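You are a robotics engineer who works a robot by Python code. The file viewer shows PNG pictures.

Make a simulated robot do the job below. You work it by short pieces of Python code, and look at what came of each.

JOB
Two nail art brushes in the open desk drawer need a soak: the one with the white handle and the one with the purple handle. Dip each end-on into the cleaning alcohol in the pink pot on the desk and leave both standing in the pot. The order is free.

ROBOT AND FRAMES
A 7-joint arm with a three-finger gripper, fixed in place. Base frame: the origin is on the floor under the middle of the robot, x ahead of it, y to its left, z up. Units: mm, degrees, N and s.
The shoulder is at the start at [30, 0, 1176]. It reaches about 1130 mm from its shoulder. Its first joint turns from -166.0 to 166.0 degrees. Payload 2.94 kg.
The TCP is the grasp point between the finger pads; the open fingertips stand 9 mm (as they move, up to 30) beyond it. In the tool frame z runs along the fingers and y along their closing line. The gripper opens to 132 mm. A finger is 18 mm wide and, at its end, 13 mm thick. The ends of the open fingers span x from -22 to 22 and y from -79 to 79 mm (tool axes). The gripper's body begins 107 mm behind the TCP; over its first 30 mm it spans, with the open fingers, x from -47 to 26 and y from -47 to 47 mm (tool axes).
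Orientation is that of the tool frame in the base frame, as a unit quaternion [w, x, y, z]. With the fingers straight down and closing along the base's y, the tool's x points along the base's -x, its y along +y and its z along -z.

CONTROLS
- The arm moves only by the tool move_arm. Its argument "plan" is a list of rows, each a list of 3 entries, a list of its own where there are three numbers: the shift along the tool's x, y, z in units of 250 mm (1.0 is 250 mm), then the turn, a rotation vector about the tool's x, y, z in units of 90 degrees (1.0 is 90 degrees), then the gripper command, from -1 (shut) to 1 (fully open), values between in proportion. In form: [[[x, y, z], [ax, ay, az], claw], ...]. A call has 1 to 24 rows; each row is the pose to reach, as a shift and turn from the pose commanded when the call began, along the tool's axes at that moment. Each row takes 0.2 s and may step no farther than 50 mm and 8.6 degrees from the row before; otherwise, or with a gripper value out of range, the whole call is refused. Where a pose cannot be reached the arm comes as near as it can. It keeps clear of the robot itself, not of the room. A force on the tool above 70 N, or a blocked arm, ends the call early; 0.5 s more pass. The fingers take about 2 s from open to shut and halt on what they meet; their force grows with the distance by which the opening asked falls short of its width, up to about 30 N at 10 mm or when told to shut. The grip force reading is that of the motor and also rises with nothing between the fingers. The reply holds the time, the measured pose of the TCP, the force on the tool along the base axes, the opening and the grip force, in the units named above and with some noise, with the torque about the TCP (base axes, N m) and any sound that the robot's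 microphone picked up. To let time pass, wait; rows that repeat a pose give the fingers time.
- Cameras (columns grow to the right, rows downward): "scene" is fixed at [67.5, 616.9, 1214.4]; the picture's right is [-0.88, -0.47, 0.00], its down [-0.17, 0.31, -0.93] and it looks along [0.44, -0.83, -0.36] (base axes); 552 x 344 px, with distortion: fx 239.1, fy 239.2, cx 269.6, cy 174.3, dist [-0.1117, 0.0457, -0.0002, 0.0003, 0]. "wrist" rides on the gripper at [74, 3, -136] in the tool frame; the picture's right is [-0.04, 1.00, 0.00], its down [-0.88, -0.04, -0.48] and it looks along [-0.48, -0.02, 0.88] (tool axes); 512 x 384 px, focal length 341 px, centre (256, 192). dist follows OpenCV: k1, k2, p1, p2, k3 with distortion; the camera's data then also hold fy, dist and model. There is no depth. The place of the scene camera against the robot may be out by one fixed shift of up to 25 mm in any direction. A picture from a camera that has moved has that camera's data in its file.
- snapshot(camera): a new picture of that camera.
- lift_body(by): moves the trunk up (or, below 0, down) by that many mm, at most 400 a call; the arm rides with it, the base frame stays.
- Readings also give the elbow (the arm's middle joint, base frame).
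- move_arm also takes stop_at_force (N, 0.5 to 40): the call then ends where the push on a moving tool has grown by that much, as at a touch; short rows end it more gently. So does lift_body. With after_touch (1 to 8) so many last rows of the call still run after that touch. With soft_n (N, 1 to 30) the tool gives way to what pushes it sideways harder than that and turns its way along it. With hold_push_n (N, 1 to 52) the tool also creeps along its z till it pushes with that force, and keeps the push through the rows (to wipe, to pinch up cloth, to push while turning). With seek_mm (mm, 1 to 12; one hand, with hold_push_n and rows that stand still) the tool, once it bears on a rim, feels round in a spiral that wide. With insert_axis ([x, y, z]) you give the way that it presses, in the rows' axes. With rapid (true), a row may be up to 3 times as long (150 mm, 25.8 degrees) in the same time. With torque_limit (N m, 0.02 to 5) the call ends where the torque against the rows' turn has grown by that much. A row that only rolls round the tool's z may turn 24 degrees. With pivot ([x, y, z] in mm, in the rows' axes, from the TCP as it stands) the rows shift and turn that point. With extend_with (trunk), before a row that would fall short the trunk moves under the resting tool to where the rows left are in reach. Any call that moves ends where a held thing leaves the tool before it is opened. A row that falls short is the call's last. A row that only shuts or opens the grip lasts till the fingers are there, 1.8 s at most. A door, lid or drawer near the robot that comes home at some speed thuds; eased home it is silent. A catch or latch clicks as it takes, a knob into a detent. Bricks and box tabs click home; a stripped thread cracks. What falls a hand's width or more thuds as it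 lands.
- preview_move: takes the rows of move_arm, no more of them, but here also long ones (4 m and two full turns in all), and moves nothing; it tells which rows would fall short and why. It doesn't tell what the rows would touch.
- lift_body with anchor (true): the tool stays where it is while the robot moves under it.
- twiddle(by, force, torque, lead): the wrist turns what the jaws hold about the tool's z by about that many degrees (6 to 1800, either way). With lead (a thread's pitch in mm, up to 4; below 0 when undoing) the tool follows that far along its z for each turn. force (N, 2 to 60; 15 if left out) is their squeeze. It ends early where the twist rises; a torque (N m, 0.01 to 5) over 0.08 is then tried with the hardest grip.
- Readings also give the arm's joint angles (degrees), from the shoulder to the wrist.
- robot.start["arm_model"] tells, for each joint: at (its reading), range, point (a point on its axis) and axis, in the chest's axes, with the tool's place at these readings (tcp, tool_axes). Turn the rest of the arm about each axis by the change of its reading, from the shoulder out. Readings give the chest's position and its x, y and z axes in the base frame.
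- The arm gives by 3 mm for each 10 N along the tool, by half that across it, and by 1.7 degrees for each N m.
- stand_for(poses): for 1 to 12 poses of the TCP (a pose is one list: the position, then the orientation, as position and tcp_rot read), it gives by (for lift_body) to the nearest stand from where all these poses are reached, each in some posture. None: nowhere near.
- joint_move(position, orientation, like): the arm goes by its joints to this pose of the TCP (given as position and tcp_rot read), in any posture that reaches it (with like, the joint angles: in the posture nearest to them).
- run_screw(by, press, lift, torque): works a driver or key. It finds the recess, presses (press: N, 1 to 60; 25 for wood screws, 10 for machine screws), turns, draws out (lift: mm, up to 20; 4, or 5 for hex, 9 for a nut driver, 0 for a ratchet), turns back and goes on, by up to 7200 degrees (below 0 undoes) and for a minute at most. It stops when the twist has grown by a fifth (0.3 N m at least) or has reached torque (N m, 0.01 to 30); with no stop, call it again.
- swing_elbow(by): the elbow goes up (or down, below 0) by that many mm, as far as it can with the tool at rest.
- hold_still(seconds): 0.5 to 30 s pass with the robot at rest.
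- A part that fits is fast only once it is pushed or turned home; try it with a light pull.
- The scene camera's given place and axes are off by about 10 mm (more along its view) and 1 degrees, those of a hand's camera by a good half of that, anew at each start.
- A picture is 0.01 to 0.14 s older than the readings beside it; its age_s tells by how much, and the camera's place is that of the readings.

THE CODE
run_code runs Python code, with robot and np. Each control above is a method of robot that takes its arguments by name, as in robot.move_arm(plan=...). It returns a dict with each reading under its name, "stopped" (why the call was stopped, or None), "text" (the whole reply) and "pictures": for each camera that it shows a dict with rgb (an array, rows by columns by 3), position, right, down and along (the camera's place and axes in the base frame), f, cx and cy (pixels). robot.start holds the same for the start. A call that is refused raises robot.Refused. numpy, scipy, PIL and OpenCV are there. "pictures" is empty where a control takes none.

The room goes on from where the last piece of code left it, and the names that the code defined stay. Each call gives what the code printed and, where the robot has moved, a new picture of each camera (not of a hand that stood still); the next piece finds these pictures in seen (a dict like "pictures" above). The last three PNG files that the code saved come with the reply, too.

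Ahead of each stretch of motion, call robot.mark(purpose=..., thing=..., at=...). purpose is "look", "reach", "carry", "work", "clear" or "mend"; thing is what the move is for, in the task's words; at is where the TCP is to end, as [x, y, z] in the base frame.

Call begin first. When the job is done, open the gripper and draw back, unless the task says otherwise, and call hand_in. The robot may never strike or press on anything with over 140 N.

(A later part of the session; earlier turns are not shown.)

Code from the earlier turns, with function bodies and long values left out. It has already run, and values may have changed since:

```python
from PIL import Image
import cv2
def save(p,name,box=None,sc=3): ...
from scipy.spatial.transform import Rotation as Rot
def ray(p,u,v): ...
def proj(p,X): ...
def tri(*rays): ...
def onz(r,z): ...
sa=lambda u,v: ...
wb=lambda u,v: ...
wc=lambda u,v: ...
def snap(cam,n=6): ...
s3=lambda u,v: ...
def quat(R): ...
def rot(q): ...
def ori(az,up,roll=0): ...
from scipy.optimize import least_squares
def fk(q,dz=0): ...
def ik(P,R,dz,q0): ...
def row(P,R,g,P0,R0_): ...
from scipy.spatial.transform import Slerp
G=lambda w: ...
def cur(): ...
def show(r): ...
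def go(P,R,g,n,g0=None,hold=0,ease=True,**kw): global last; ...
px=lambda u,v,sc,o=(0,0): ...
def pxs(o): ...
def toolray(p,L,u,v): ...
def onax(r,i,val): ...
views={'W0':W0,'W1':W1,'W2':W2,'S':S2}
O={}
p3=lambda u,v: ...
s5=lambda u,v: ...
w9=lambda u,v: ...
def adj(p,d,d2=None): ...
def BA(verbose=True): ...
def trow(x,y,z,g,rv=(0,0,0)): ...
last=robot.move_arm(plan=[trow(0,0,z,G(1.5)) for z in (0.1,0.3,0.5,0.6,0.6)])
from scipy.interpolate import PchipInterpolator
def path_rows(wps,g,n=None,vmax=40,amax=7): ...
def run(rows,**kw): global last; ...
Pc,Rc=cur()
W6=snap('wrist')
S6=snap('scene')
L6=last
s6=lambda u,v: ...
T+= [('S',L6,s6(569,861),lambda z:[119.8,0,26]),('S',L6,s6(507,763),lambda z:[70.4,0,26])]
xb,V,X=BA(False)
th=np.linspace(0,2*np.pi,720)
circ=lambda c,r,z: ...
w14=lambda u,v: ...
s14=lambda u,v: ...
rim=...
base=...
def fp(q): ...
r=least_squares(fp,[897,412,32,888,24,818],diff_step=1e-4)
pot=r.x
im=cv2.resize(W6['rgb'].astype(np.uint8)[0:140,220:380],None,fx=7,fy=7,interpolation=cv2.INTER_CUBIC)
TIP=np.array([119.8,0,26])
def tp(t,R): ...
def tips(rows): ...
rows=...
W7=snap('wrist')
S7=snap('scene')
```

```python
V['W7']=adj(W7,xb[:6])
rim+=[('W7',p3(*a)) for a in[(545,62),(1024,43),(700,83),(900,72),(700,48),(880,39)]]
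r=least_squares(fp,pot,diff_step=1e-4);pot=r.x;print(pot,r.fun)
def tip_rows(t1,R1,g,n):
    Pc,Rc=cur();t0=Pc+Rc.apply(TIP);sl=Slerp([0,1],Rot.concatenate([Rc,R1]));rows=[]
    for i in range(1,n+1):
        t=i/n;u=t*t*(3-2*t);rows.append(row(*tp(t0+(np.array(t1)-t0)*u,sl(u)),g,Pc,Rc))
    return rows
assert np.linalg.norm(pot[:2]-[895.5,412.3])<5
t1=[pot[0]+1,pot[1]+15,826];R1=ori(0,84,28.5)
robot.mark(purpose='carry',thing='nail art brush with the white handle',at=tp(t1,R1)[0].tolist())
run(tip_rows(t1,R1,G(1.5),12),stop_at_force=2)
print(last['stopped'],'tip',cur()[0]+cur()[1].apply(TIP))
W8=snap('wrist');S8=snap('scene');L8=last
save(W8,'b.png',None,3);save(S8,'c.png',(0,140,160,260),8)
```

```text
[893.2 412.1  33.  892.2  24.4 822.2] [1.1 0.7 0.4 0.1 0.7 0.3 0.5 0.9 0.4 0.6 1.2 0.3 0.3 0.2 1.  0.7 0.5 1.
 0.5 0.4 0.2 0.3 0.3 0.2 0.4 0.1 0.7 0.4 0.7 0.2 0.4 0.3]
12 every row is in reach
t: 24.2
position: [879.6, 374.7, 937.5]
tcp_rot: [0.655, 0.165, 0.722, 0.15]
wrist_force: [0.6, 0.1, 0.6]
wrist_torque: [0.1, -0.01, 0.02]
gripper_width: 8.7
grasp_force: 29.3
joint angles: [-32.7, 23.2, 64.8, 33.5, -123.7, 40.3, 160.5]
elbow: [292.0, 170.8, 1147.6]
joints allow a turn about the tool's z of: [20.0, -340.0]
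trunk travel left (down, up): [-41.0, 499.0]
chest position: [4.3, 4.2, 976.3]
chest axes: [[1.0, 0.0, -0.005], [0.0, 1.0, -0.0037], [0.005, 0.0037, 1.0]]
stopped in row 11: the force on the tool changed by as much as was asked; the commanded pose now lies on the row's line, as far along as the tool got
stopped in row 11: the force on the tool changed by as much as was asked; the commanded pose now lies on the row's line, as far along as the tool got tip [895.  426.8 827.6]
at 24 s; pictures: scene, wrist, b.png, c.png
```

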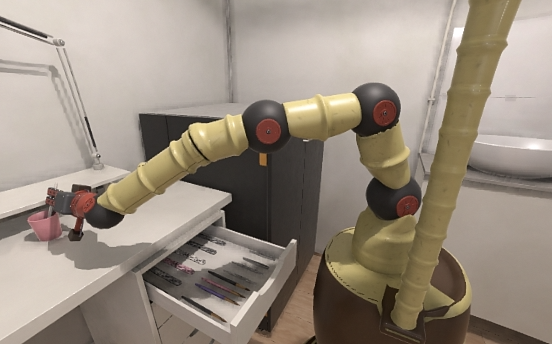

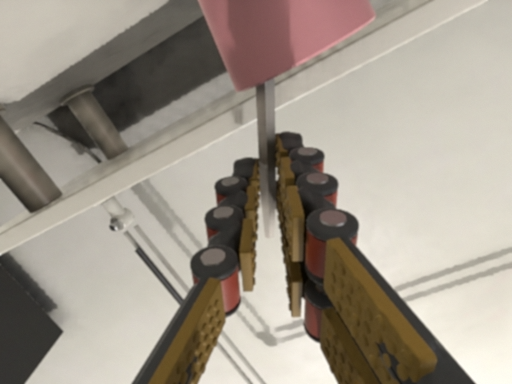

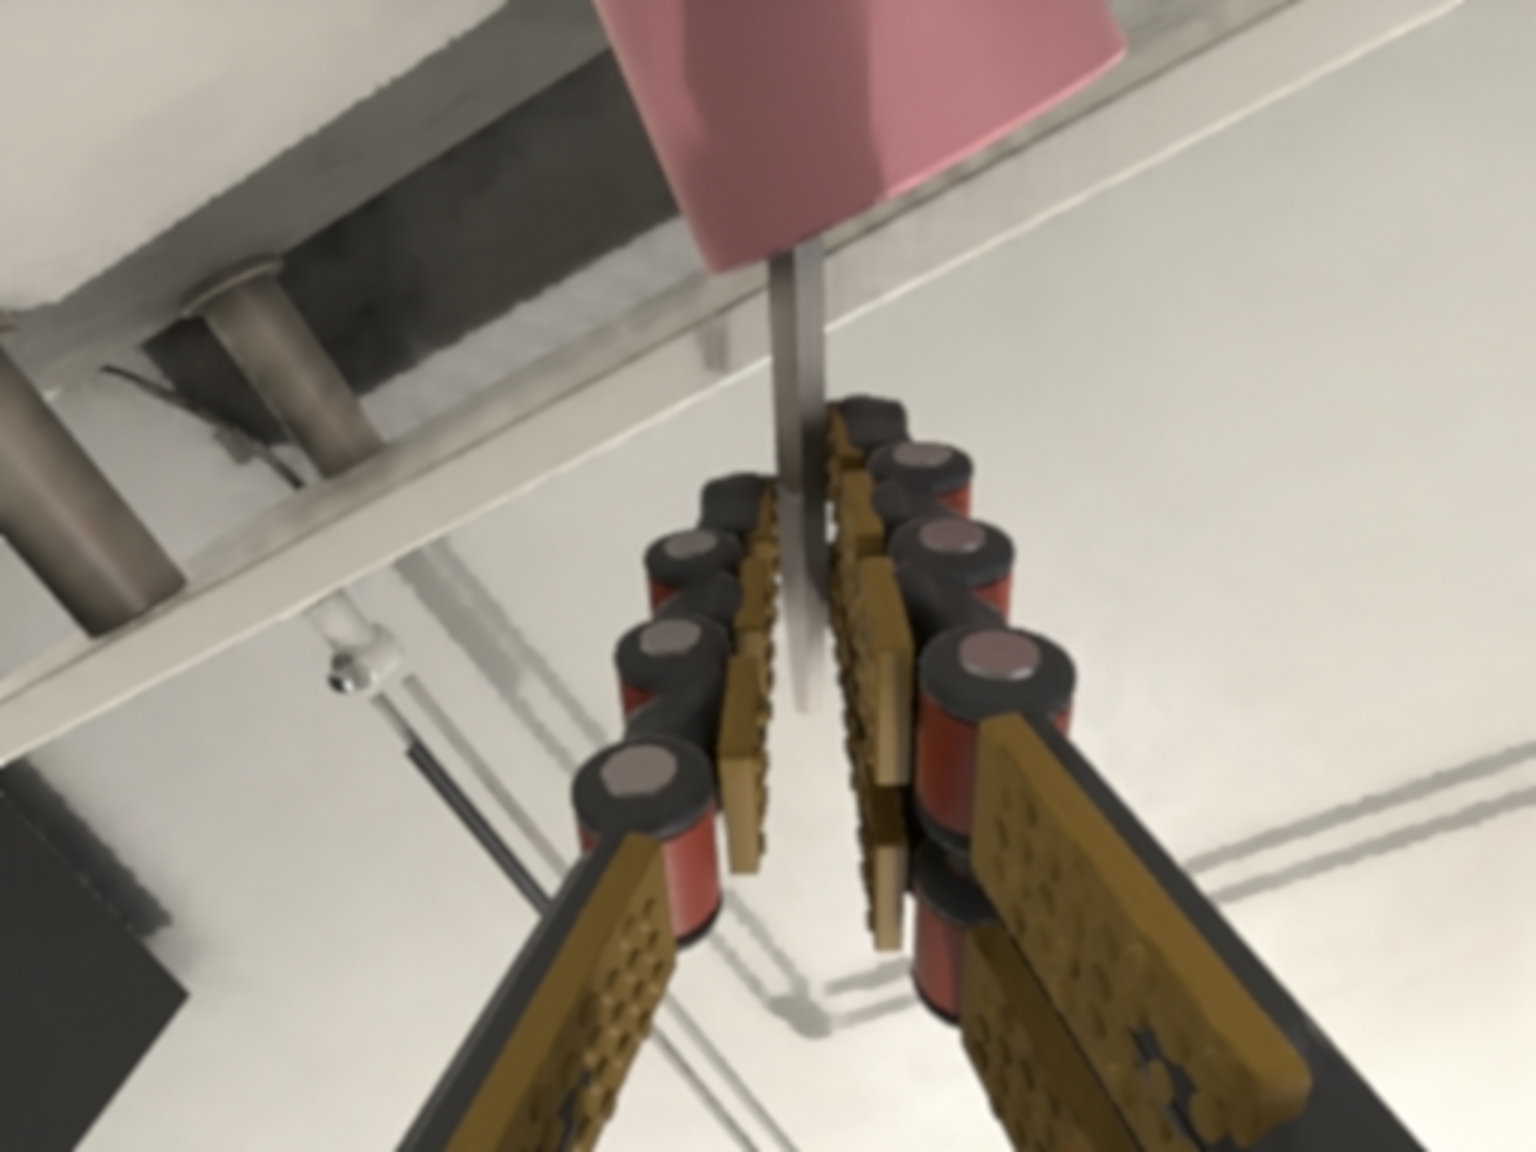

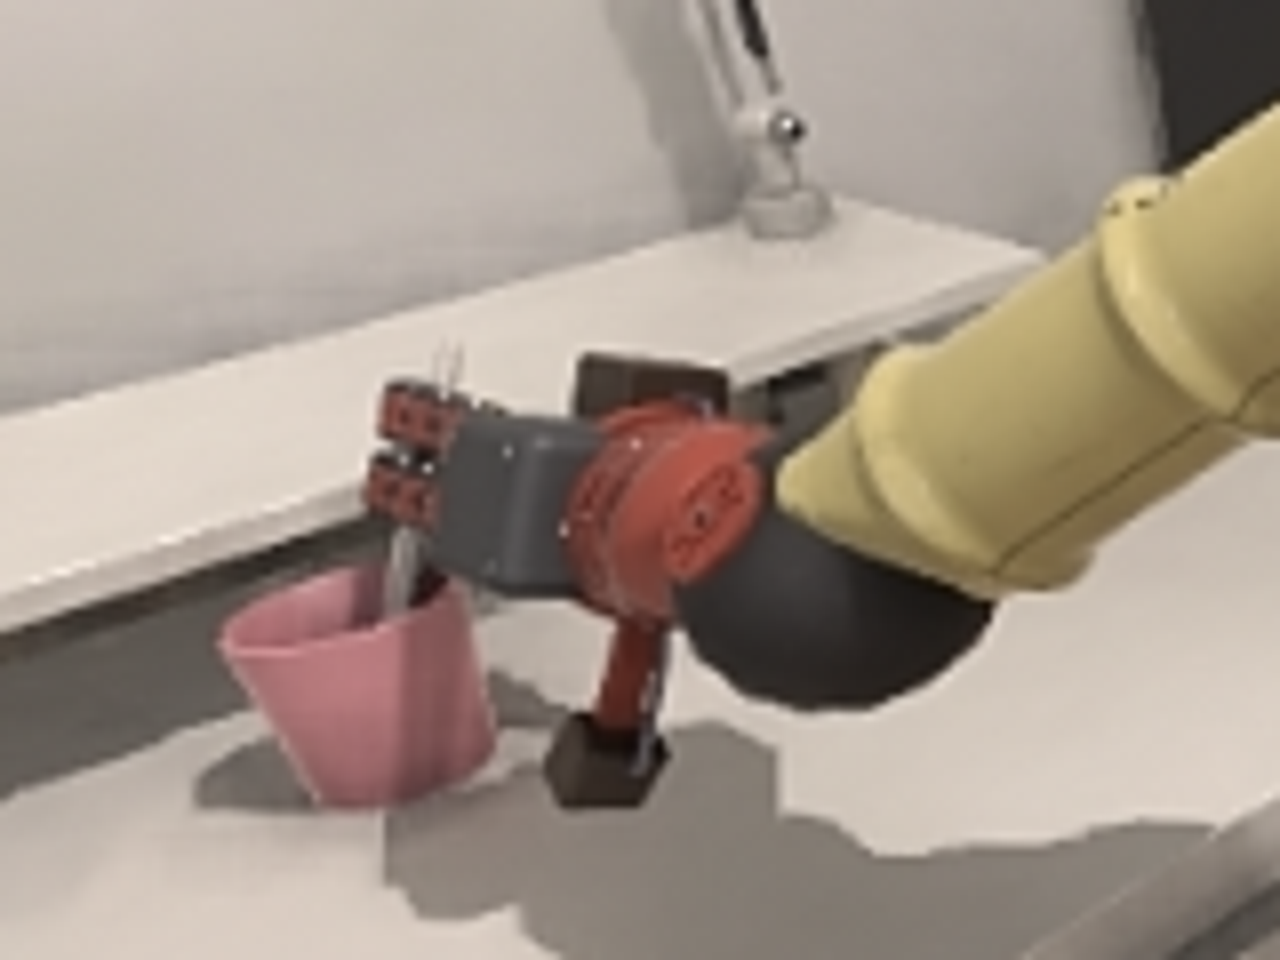

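```python
Pc,Rc=cur()
robot.mark(purpose='clear',thing='nail art brush with the white handle',at=(Pc+Rc.apply([0,0,-50])).tolist())
last=robot.move_arm(plan=[trow(0,0,0,G(w)) for w in(14,20,28,38)]);show(last)
W9=snap('wrist');S9=snap('scene');L9=last
save(W9,'b.png',None,3);save(S9,'c.png',(0,140,160,260),8)
```

```text
t: 26.4
position: [879.5, 373.2, 937.8]
tcp_rot: [0.655, 0.167, 0.721, 0.154]
wrist_force: [-0.3, -0.3, -0.6]
mean force: [-0.11, 0.05, 0.2]
wrist_torque: [0.01, 0.02, 0.02]
gripper_width: 38.7
grasp_force: 0.1
joint angles: [-32.7, 23.0, 65.1, 33.3, -123.9, 40.2, 161.3]
elbow: [293.5, 168.4, 1148.8]
joints allow a turn about the tool's z of: [20.0, -340.0]
trunk travel left (down, up): [-41.0, 499.0]
chest position: [4.6, 4.3, 976.3]
chest axes: [[1.0, 0.0, -0.0053], [0.0, 1.0, -0.0038], [0.0053, 0.0038, 1.0]]
at 26 s; pictures: scene, wrist, b.png, c.png
```

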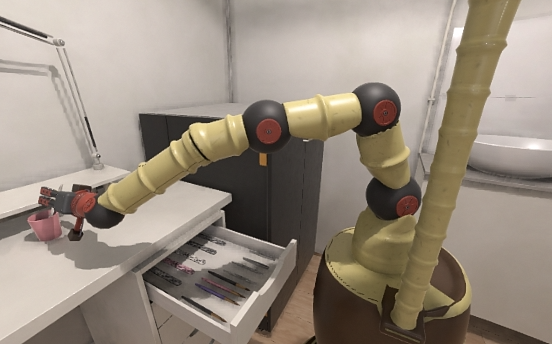

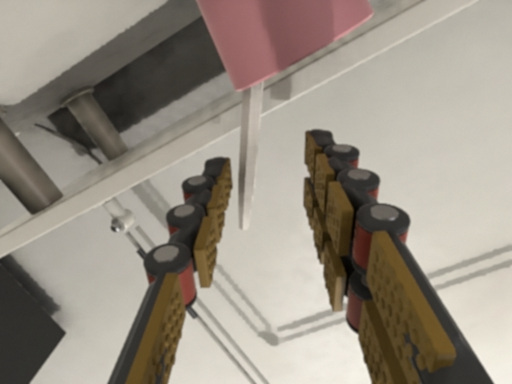

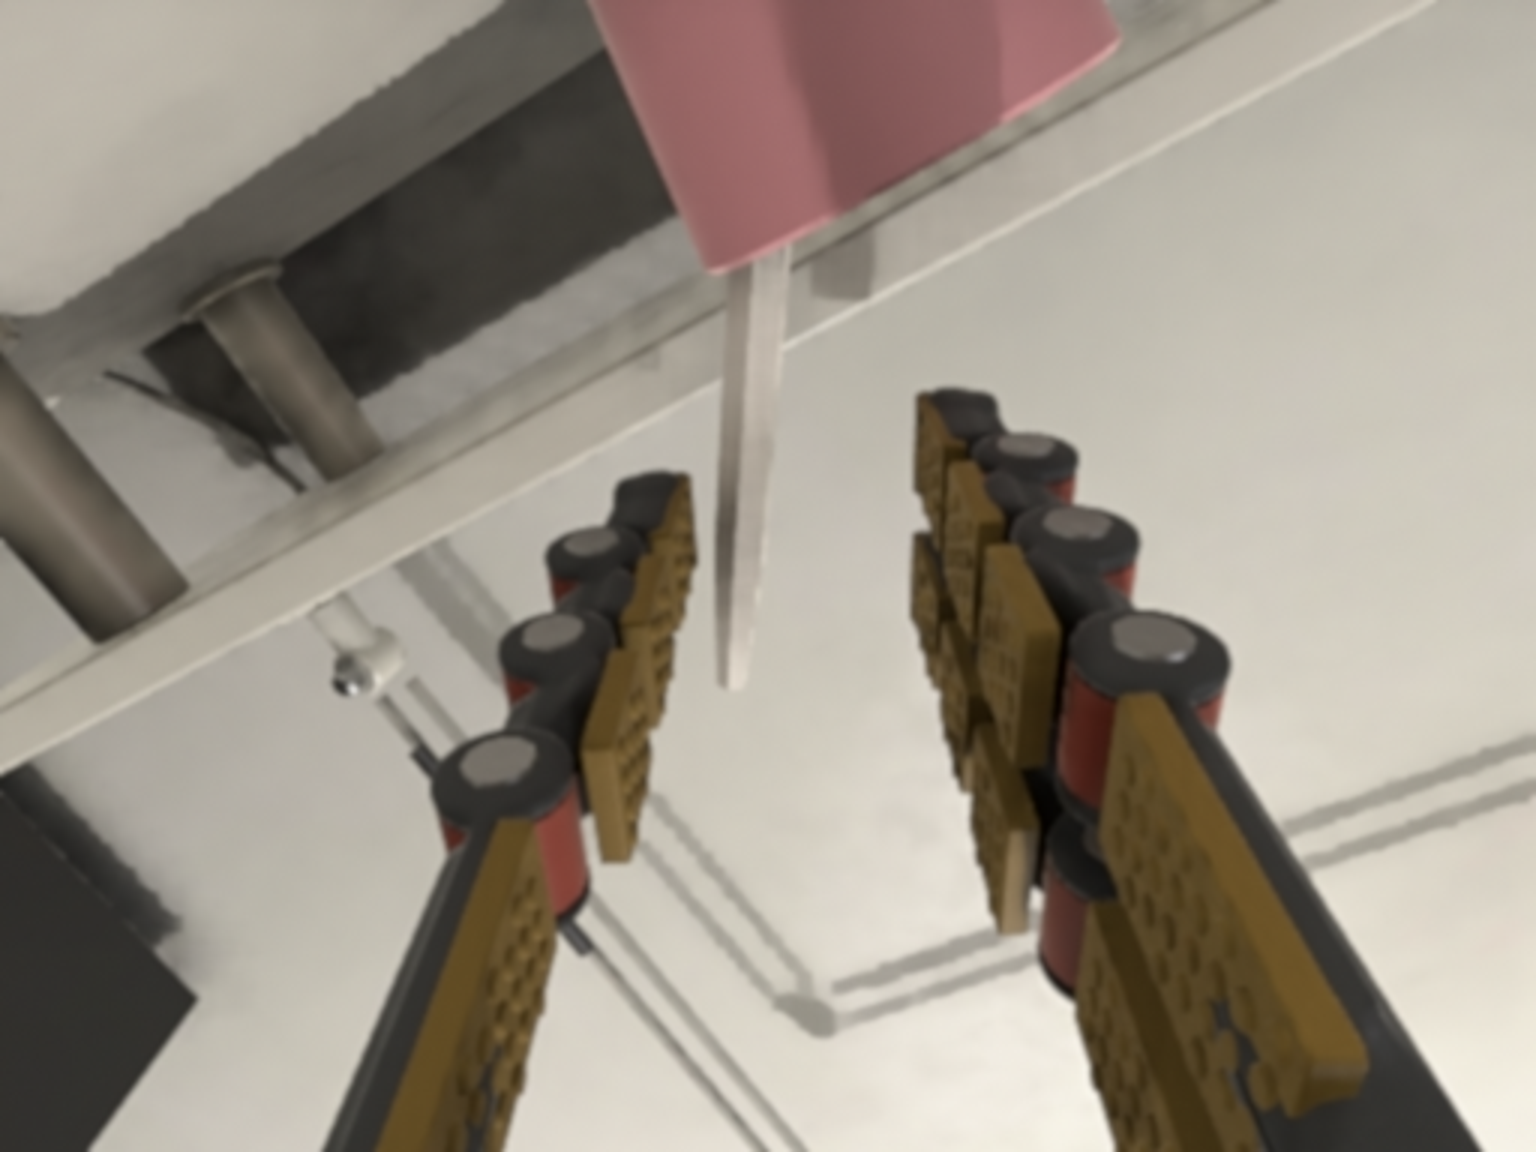

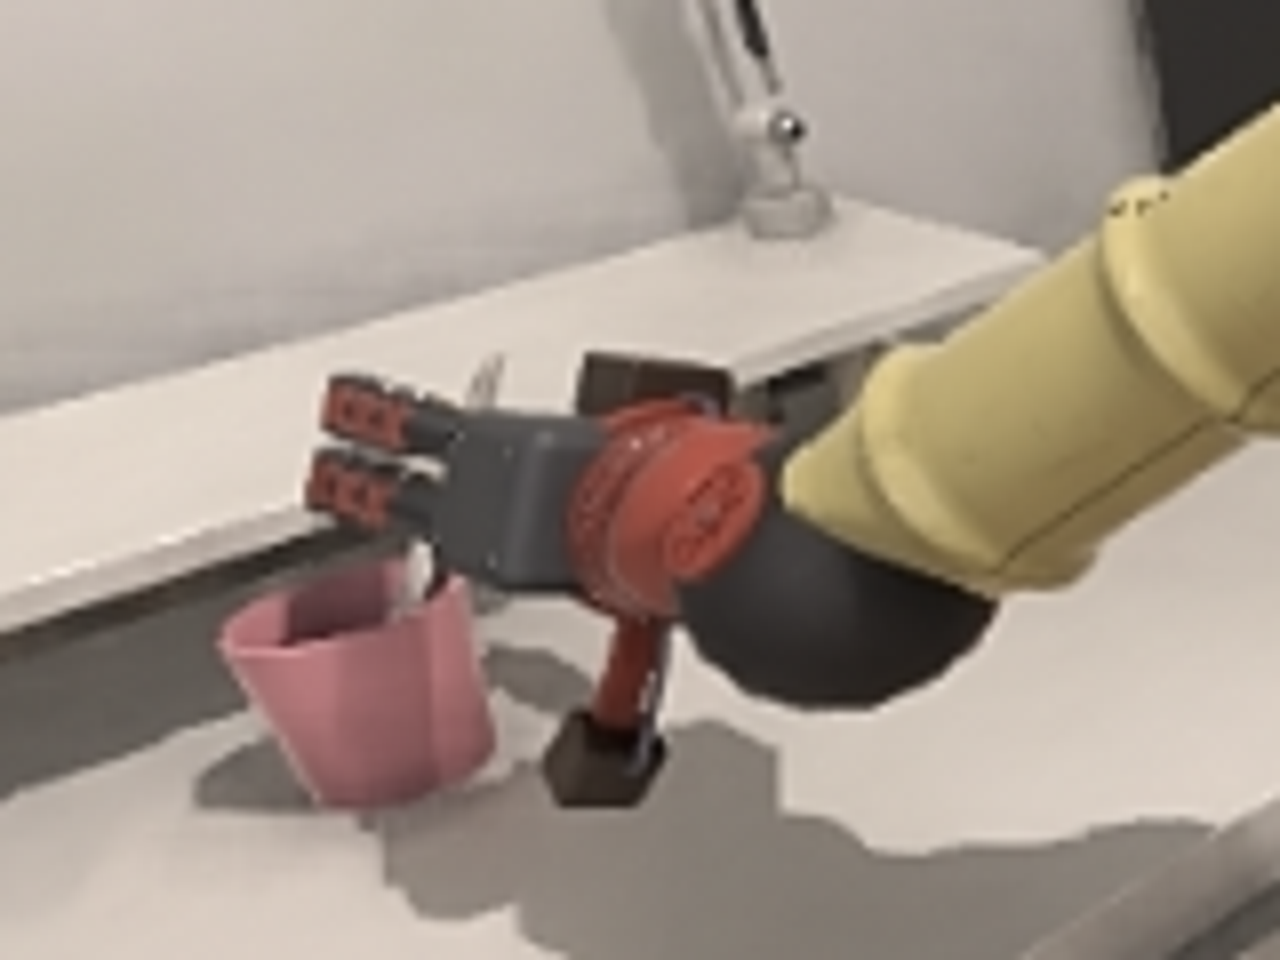

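```python
Pc,Rc=cur()
robot.mark(purpose='clear',thing='nail art brush with the white handle',at=[750,352,990])
run(path_rows([(Pc+Rc.apply([0,-4,-40]),Rc),([750,352,990],ori(0,56,10))],G(38)))
W10=snap('wrist');S10=snap('scene');L10=last
robot.mark(purpose='reach',thing='nail art brush with the purple handle',at=[467,239.5,703])
run(path_rows([([555,280,935],ori(0,18)),([470,241,800],ori(0.8,0)),([467,239.5,730],ori(0.8,0))],G(18)))
W11=snap('wrist');S11=snap('scene');L11=last
save(W10,'a.png',None,3);save(W11,'b.png',None,3);save(S11,'c.png',(0,160,110,260),10)
```

```text
11 every row is in reach
t: 29.0
position: [750.2, 354.0, 990.8]
tcp_rot: [0.465, 0.078, 0.881, 0.041]
wrist_force: [0.4, 0.7, -0.4]
wrist_torque: [0.02, 0.01, 0.01]
gripper_width: 38.7
grasp_force: 0.0
joint angles: [-35.3, 7.5, 41.9, 70.1, -71.9, 30.2, 101.3]
elbow: [213.7, 129.4, 1312.0]
joints allow a turn about the tool's z of: [100.0, -280.0]
trunk travel left (down, up): [-41.0, 499.0]
chest position: [5.5, 3.0, 976.9]
chest axes: [[1.0, 0.0, -0.0044], [0.0, 1.0, -0.0035], [0.0044, 0.0035, 1.0]]
19 every row is in reach
t: 33.2
position: [467.6, 238.8, 729.3]
tcp_rot: [0.0, -0.007, 1.0, 0.0]
wrist_force: [0.1, -0.5, -0.1]
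wrist_torque: [-0.01, 0.01, 0.0]
gripper_width: 18.4
grasp_force: 0.1
joint angles: [-28.6, 10.3, 36.3, 99.6, -0.2, 33.6, 28.0]
elbow: [231.1, 111.3, 1322.0]
joints allow a turn about the tool's z of: [140.0, -200.0]
trunk travel left (down, up): [-41.0, 499.0]
chest position: [3.7, 2.9, 977.2]
chest axes: [[1.0, 0.0, -0.004], [0.0, 1.0, -0.0028], [0.004, 0.0028, 1.0]]
at 33 s; pictures: scene, wrist, a.png, b.png, c.png
```

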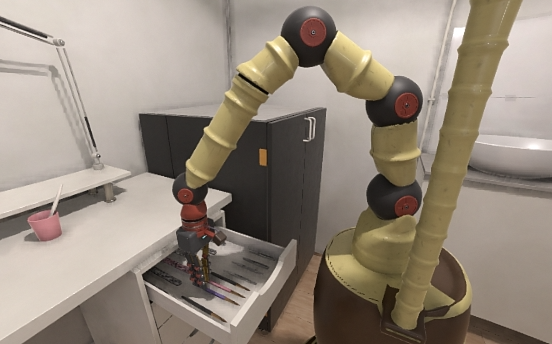

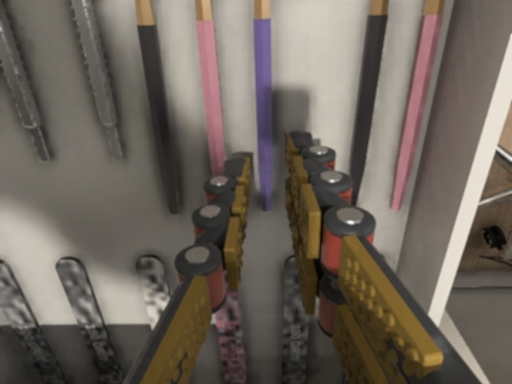

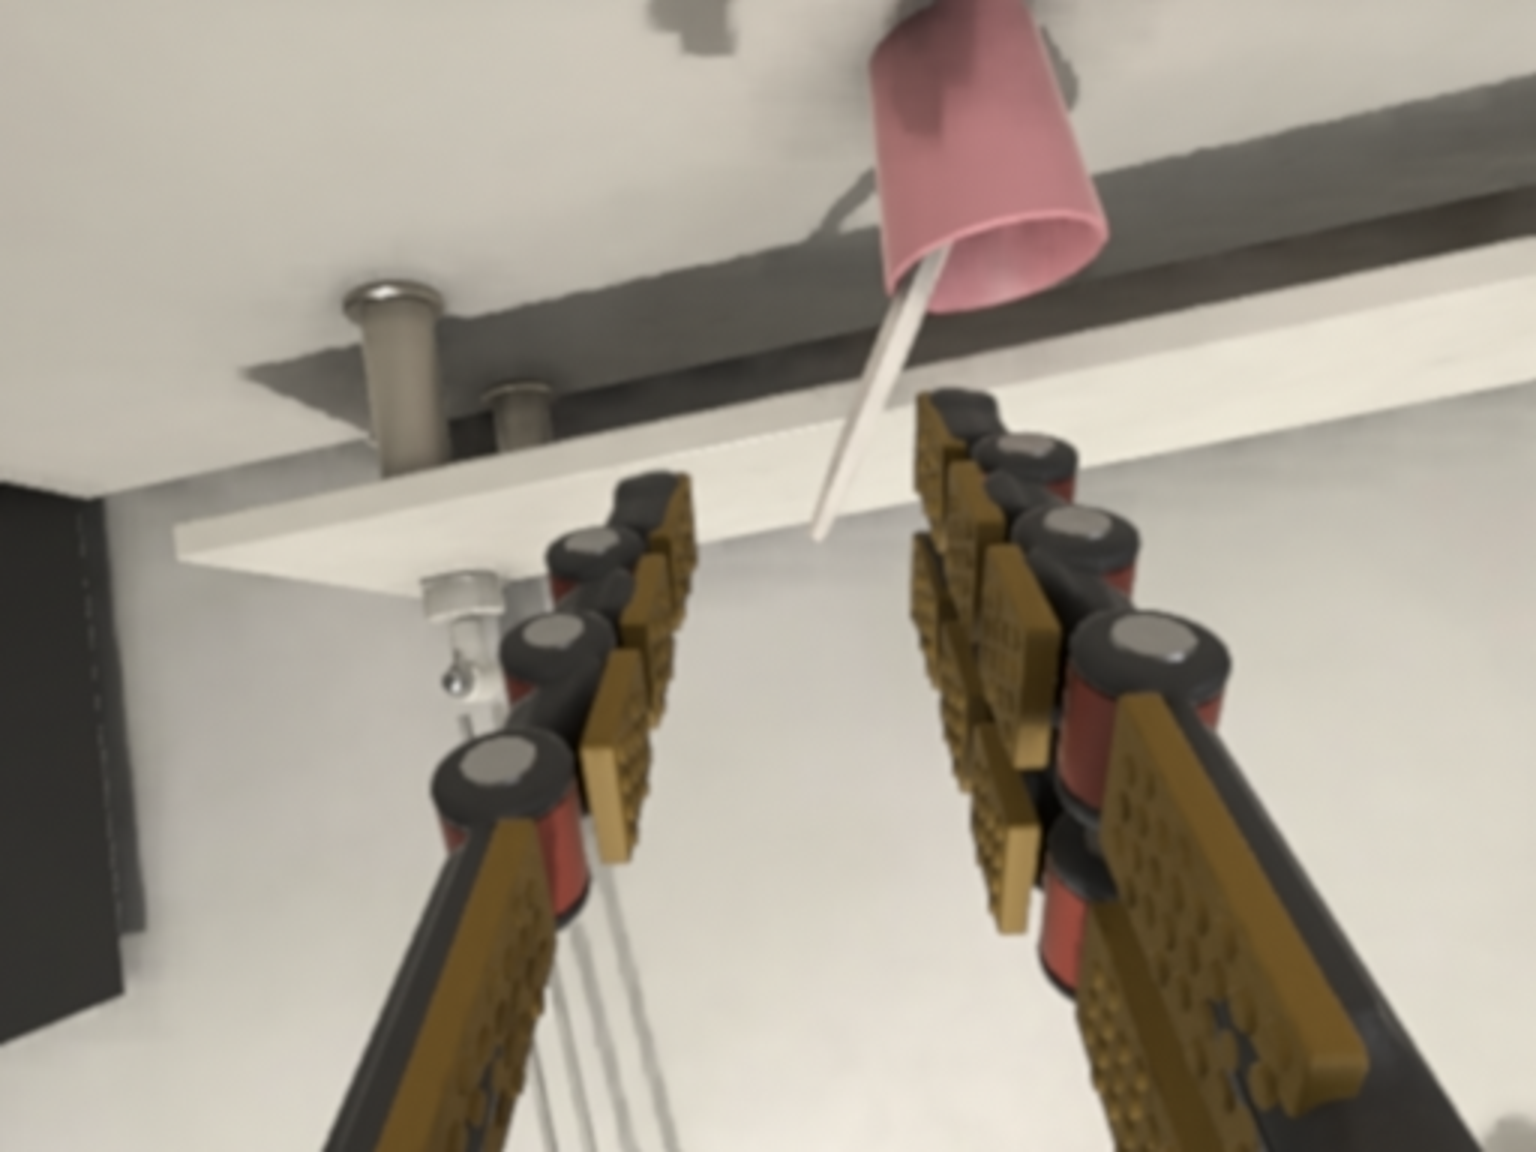

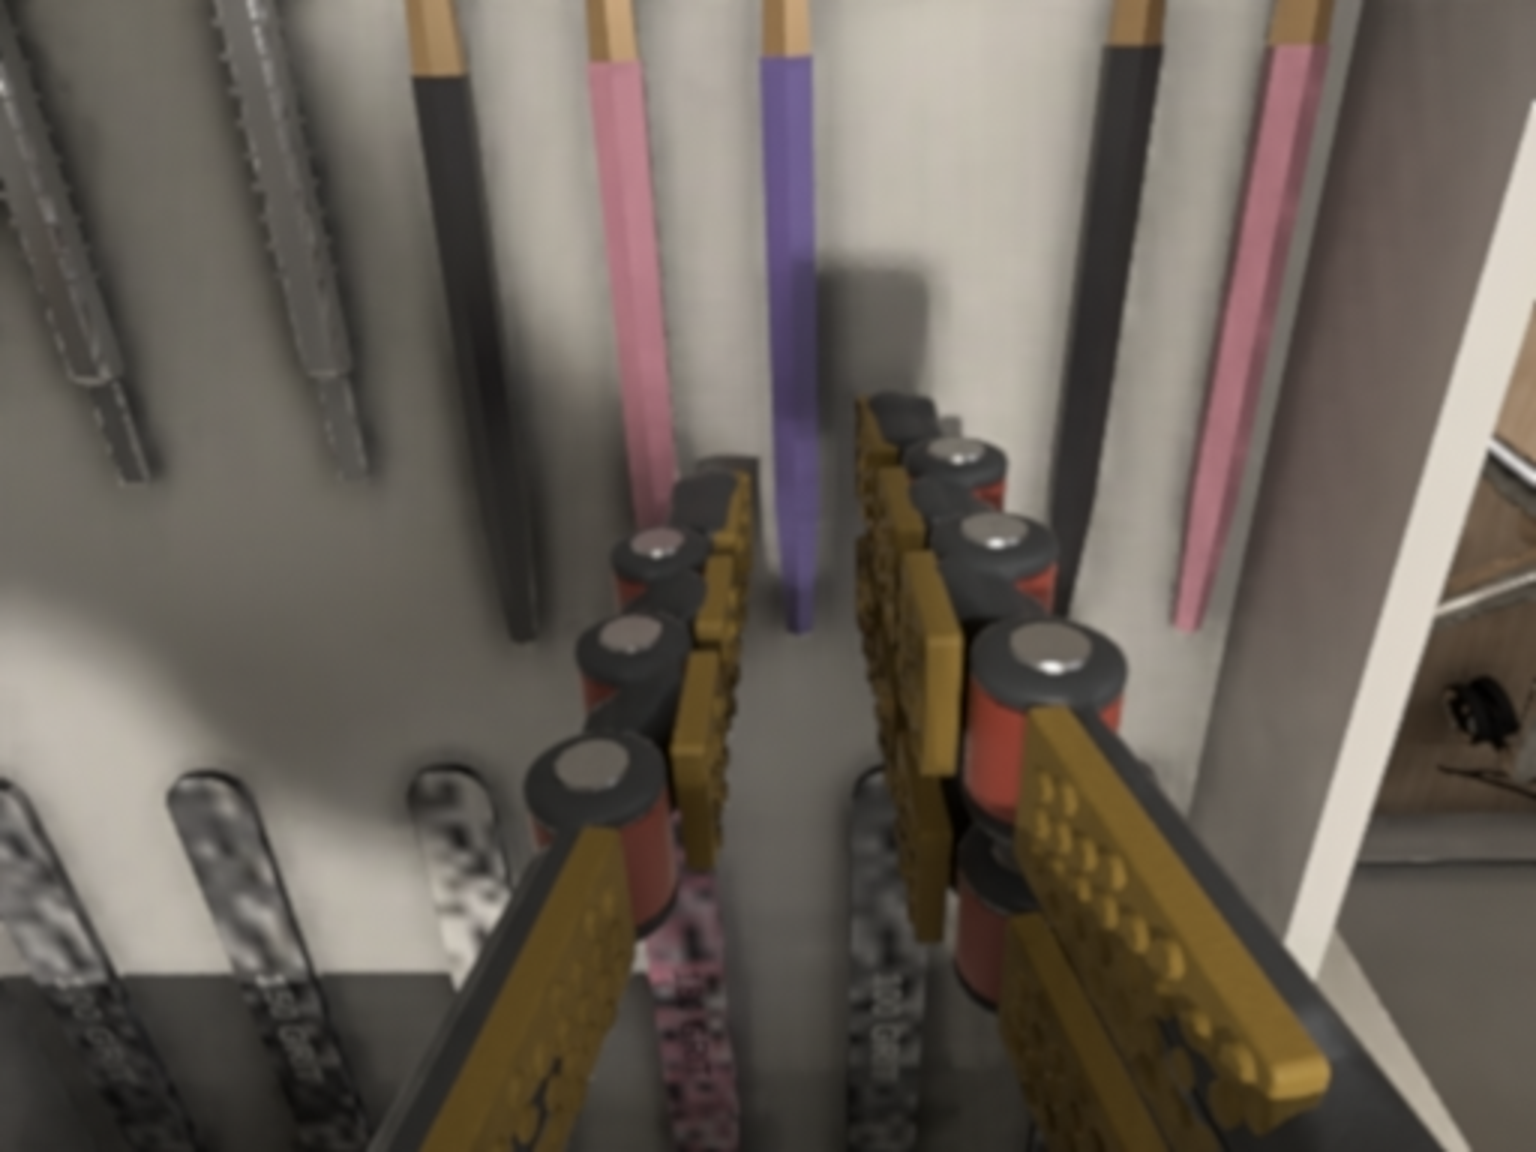

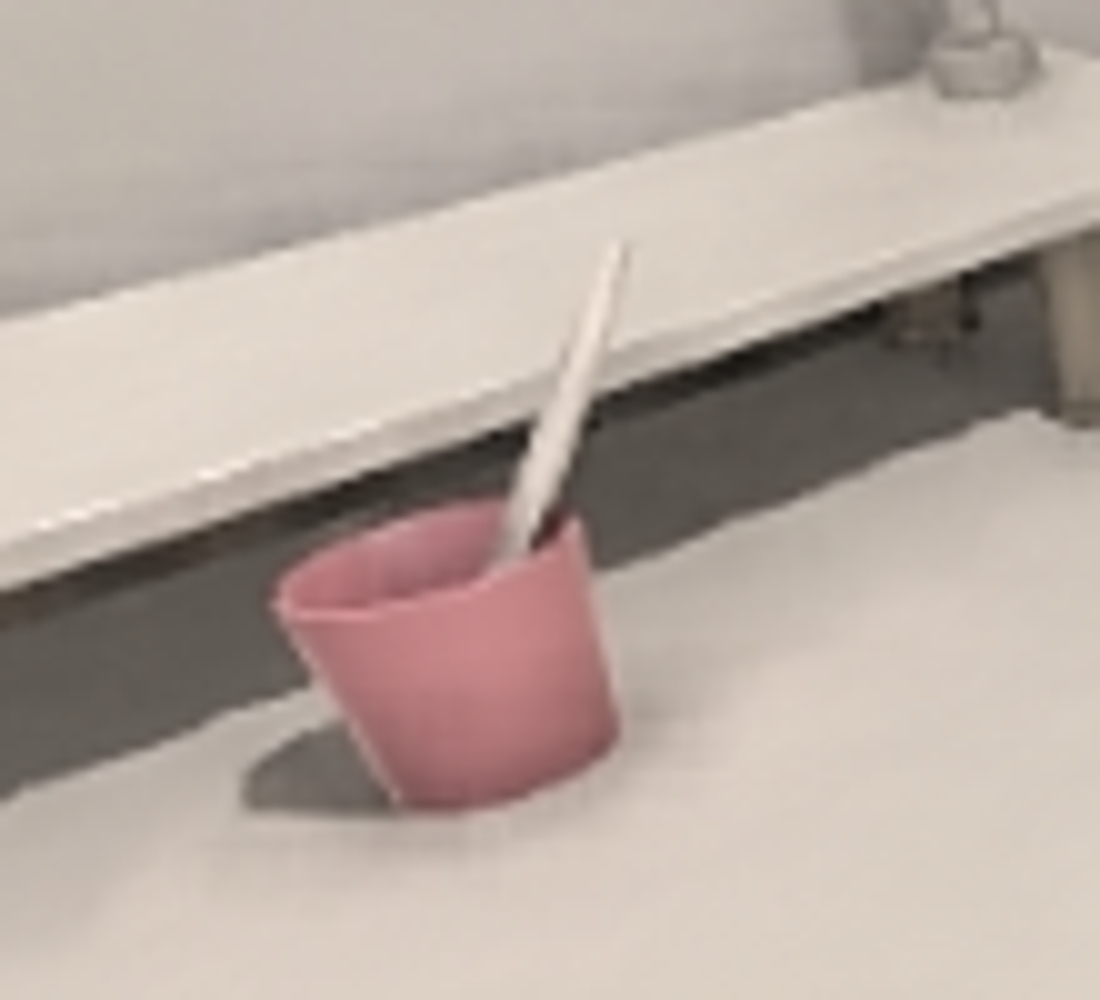

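```python
for n,w in(('W9',W9),('W10',W10),('W11',W11)): V[n]=adj(w,xb[:6])
Pc,Rc=cur()
for n,uv in {'purple L':(772,440),'purple R':(819,440),'pink R':(673,440),'ferr':(786,57),'end':(800,633)}.items():
    p=onz(ray(V['W11'],*p3(*uv)),676.5);print(n,p,Rc.inv().apply(p-Pc))
s10=lambda u,v:px(u,v,10,(0,160))
E,e=tri(ray(V['W9'],*p3(732,688)),ray(V['W10'],*p3(817,541)),ray(V['S'],*s10(620,240)));print('white end',E,e)
N=np.array([np.cross(ray(V[v],*a)[1],ray(V[v],*b)[1]) for v,a,b in[('W9',p3(732,688),p3(758,270)),('W10',p3(817,541),p3(930,265)),('S',s10(620,240),s10(517,540))]]);N/=np.linalg.norm(N,axis=1)[:,None]
u_,s_,vt=np.linalg.svd(N);d=vt[-1]*np.sign(vt[-1][2]);print(s_*100,d*100,'tip',E-161*d,'at rim',E-d*(E[2]-892)/d[2])
rim2=[('W10',p3(*a)) for a in[(1108,228),(887,290),(960,312),(1040,294),(1030,208),(950,230)]]+[('W9',p3(*a)) for a in[(708,272),(1121,40)]]
r=least_squares(lambda q:[np.min(np.linalg.norm(proj(V[v],circ(q,33,q[2]))-uv,axis=1)) for v,uv in rim2],[894,412,892],diff_step=1e-4);print(r.x,r.fun)
```

```text
purple L [463.3 233.6 676.5] [ 4.4 -5.1 52.8]
purple R [463.5 242.8 676.5] [ 4.1  4.  52.8]
pink R [462.9 214.4 676.5] [  5.  -24.3  52.8]
ferr [397.1 237.6 676.5] [70.5 -0.3 52.8]
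end [507.3 238.6 676.5] [-39.7  -0.8  52.8]
white end [909.9 344.9 959.9] [0.3, 0.4, 0.7]
[171.3  25.8   0.3] [  7.5 -54.   83.8] tip [897.7 431.8 825. ] at rim [903.7 388.6 892. ]
[896.9 412.8 890.3] [0.6 0.4 1.  1.8 1.1 1.1 0.3 0.3]
at 33 s; pictures: none, as the robot has not moved
```

```python
last=robot.move_arm(plan=[trow(0,0.2,z,G(18)) for z in(4,9,14,19,23,25.2,26.2)],stop_at_force=3);show(last);print(last['stopped'])
if abs(last['position'][2]-703)<1.3:
    dz=last['position'][2]-702.4
    last=robot.move_arm(plan=[trow(0,0,dz*k,G(1.5)) for k in (0.3,0.6,0.9,1,1)]);show(last)
W12=snap('wrist');L12=last
save(W12,'b.png',(130,0,400,260),5)
```

```text
t: 34.8
position: [467.7, 239.1, 703.0]
tcp_rot: [0.0, -0.007, 1.0, 0.0]
wrist_force: [-0.3, 0.0, -0.3]
wrist_torque: [0.0, -0.02, 0.01]
gripper_width: 18.4
grasp_force: 0.2
joint angles: [-28.6, 12.3, 37.7, 99.0, -0.2, 30.7, 28.0]
elbow: [245.1, 117.2, 1307.6]
joints allow a turn about the tool's z of: [140.0, -200.0]
trunk travel left (down, up): [-41.0, 499.0]
chest position: [3.6, 2.9, 977.2]
chest axes: [[1.0, 0.0, -0.0039], [0.0, 1.0, -0.0028], [0.0039, 0.0028, 1.0]]
None
t: 36.8
position: [467.8, 238.9, 702.6]
tcp_rot: [0.0, -0.007, 1.0, -0.001]
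wrist_force: [-0.1, 0.1, -0.1]
wrist_torque: [0.02, 0.0, 0.04]
gripper_width: 9.1
grasp_force: 29.8
joint angles: [-28.6, 12.4, 37.7, 99.0, -0.2, 30.7, 28.1]
elbow: [244.7, 114.8, 1307.1]
joints allow a turn about the tool's z of: [140.0, -200.0]
trunk travel left (down, up): [-41.0, 499.0]
chest position: [3.6, 2.9, 977.2]
chest axes: [[1.0, 0.0, -0.0039], [0.0, 1.0, -0.0028], [0.0039, 0.0028, 1.0]]
at 37 s; pictures: scene, wrist, b.png
```

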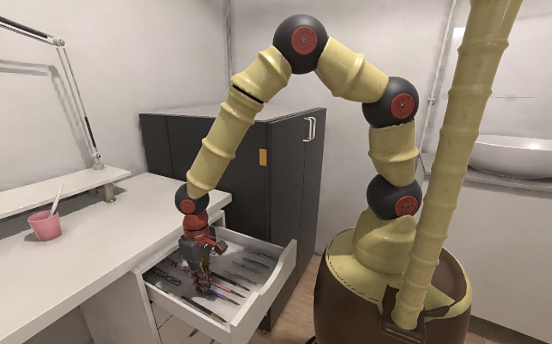

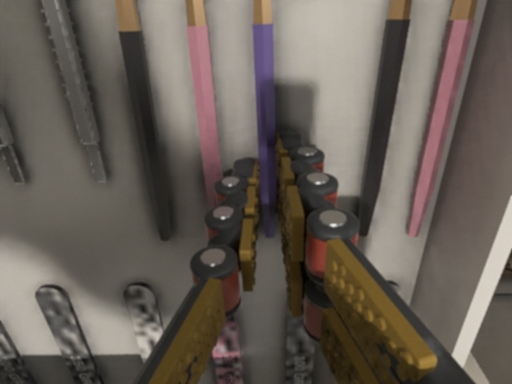

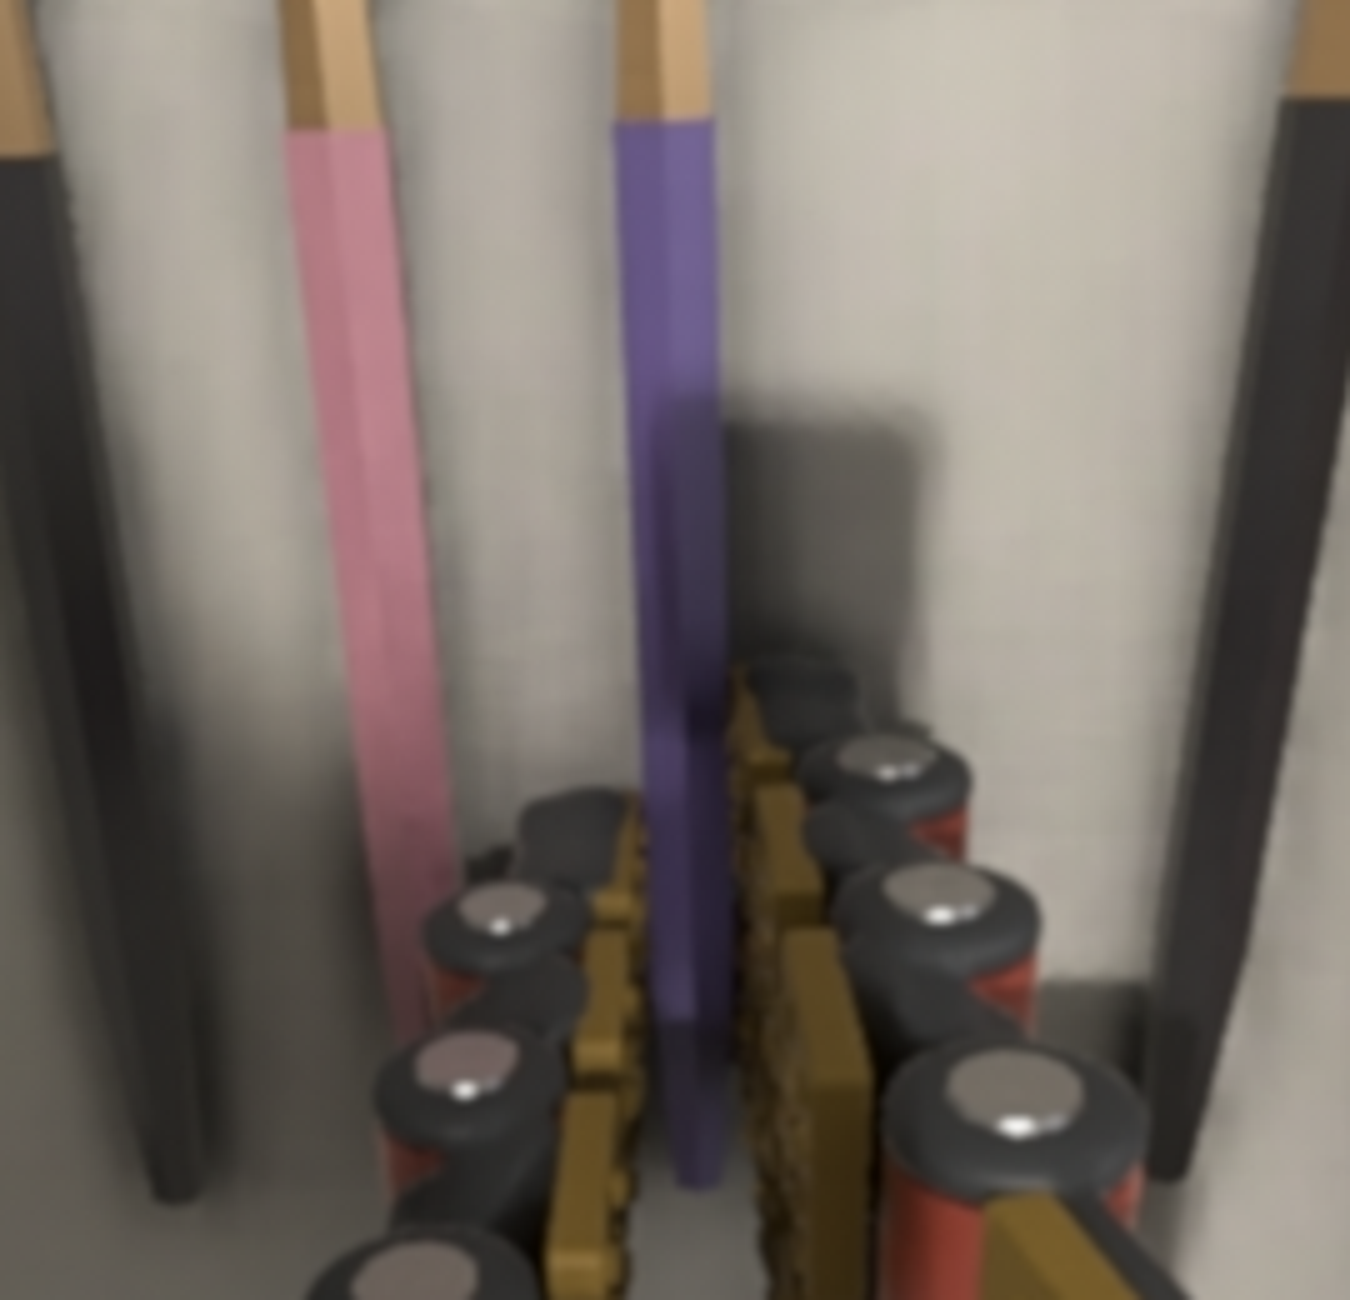

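```python
TIP=np.array([119.6,0,26])
t2=[886,399.5,828.3];R2=ori(0,85,-29)
robot.mark(purpose='carry',thing='nail art brush with the purple handle',at=tp(t2,R2)[0].tolist())
run(path_rows([([468,239,790],ori(0.8,0)),([555,290,935],ori(0,18)),([735,372,1025],ori(0,50)),tp([800,398,932],ori(0,70))],G(1.5)))
W13=snap('wrist');S13=snap('scene');L13=last
Pc,Rc=cur();print('tip',Pc+Rc.apply(TIP),(proj(V['S'],Pc+Rc.apply(TIP))+.5-[0,140])*8)
save(W13,'b.png',(130,0,400,260),5);save(S13,'c.png',(0,140,160,260),8)
```

```text
23 every row is in reach
t: 38.6
position: [504.0, 260.8, 881.1]
tcp_rot: [0.066, -0.003, 0.998, 0.001]
wrist_force: [0.3, 0.3, 0.1]
wrist_torque: [0.02, 0.01, 0.0]
gripper_width: 0.0
grasp_force: 22.7
joint angles: [-30.5, 1.8, 28.4, 98.1, -5.2, 45.0, 33.7]
elbow: [160.9, 79.3, 1371.8]
joints allow a turn about the tool's z of: [130.0, -200.0]
trunk travel left (down, up): [-41.0, 499.0]
chest position: [3.3, 2.8, 976.9]
chest axes: [[1.0, -0.0001, -0.0033], [0.0, 1.0, -0.0027], [0.0033, 0.0027, 1.0]]
stopped in row 8: the held thing left the tool; the commanded pose is now the measured one
tip [388.9 260.2 839.6] [[1732.7  942.3]]
at 39 s; pictures: scene, wrist, b.png, c.png
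```

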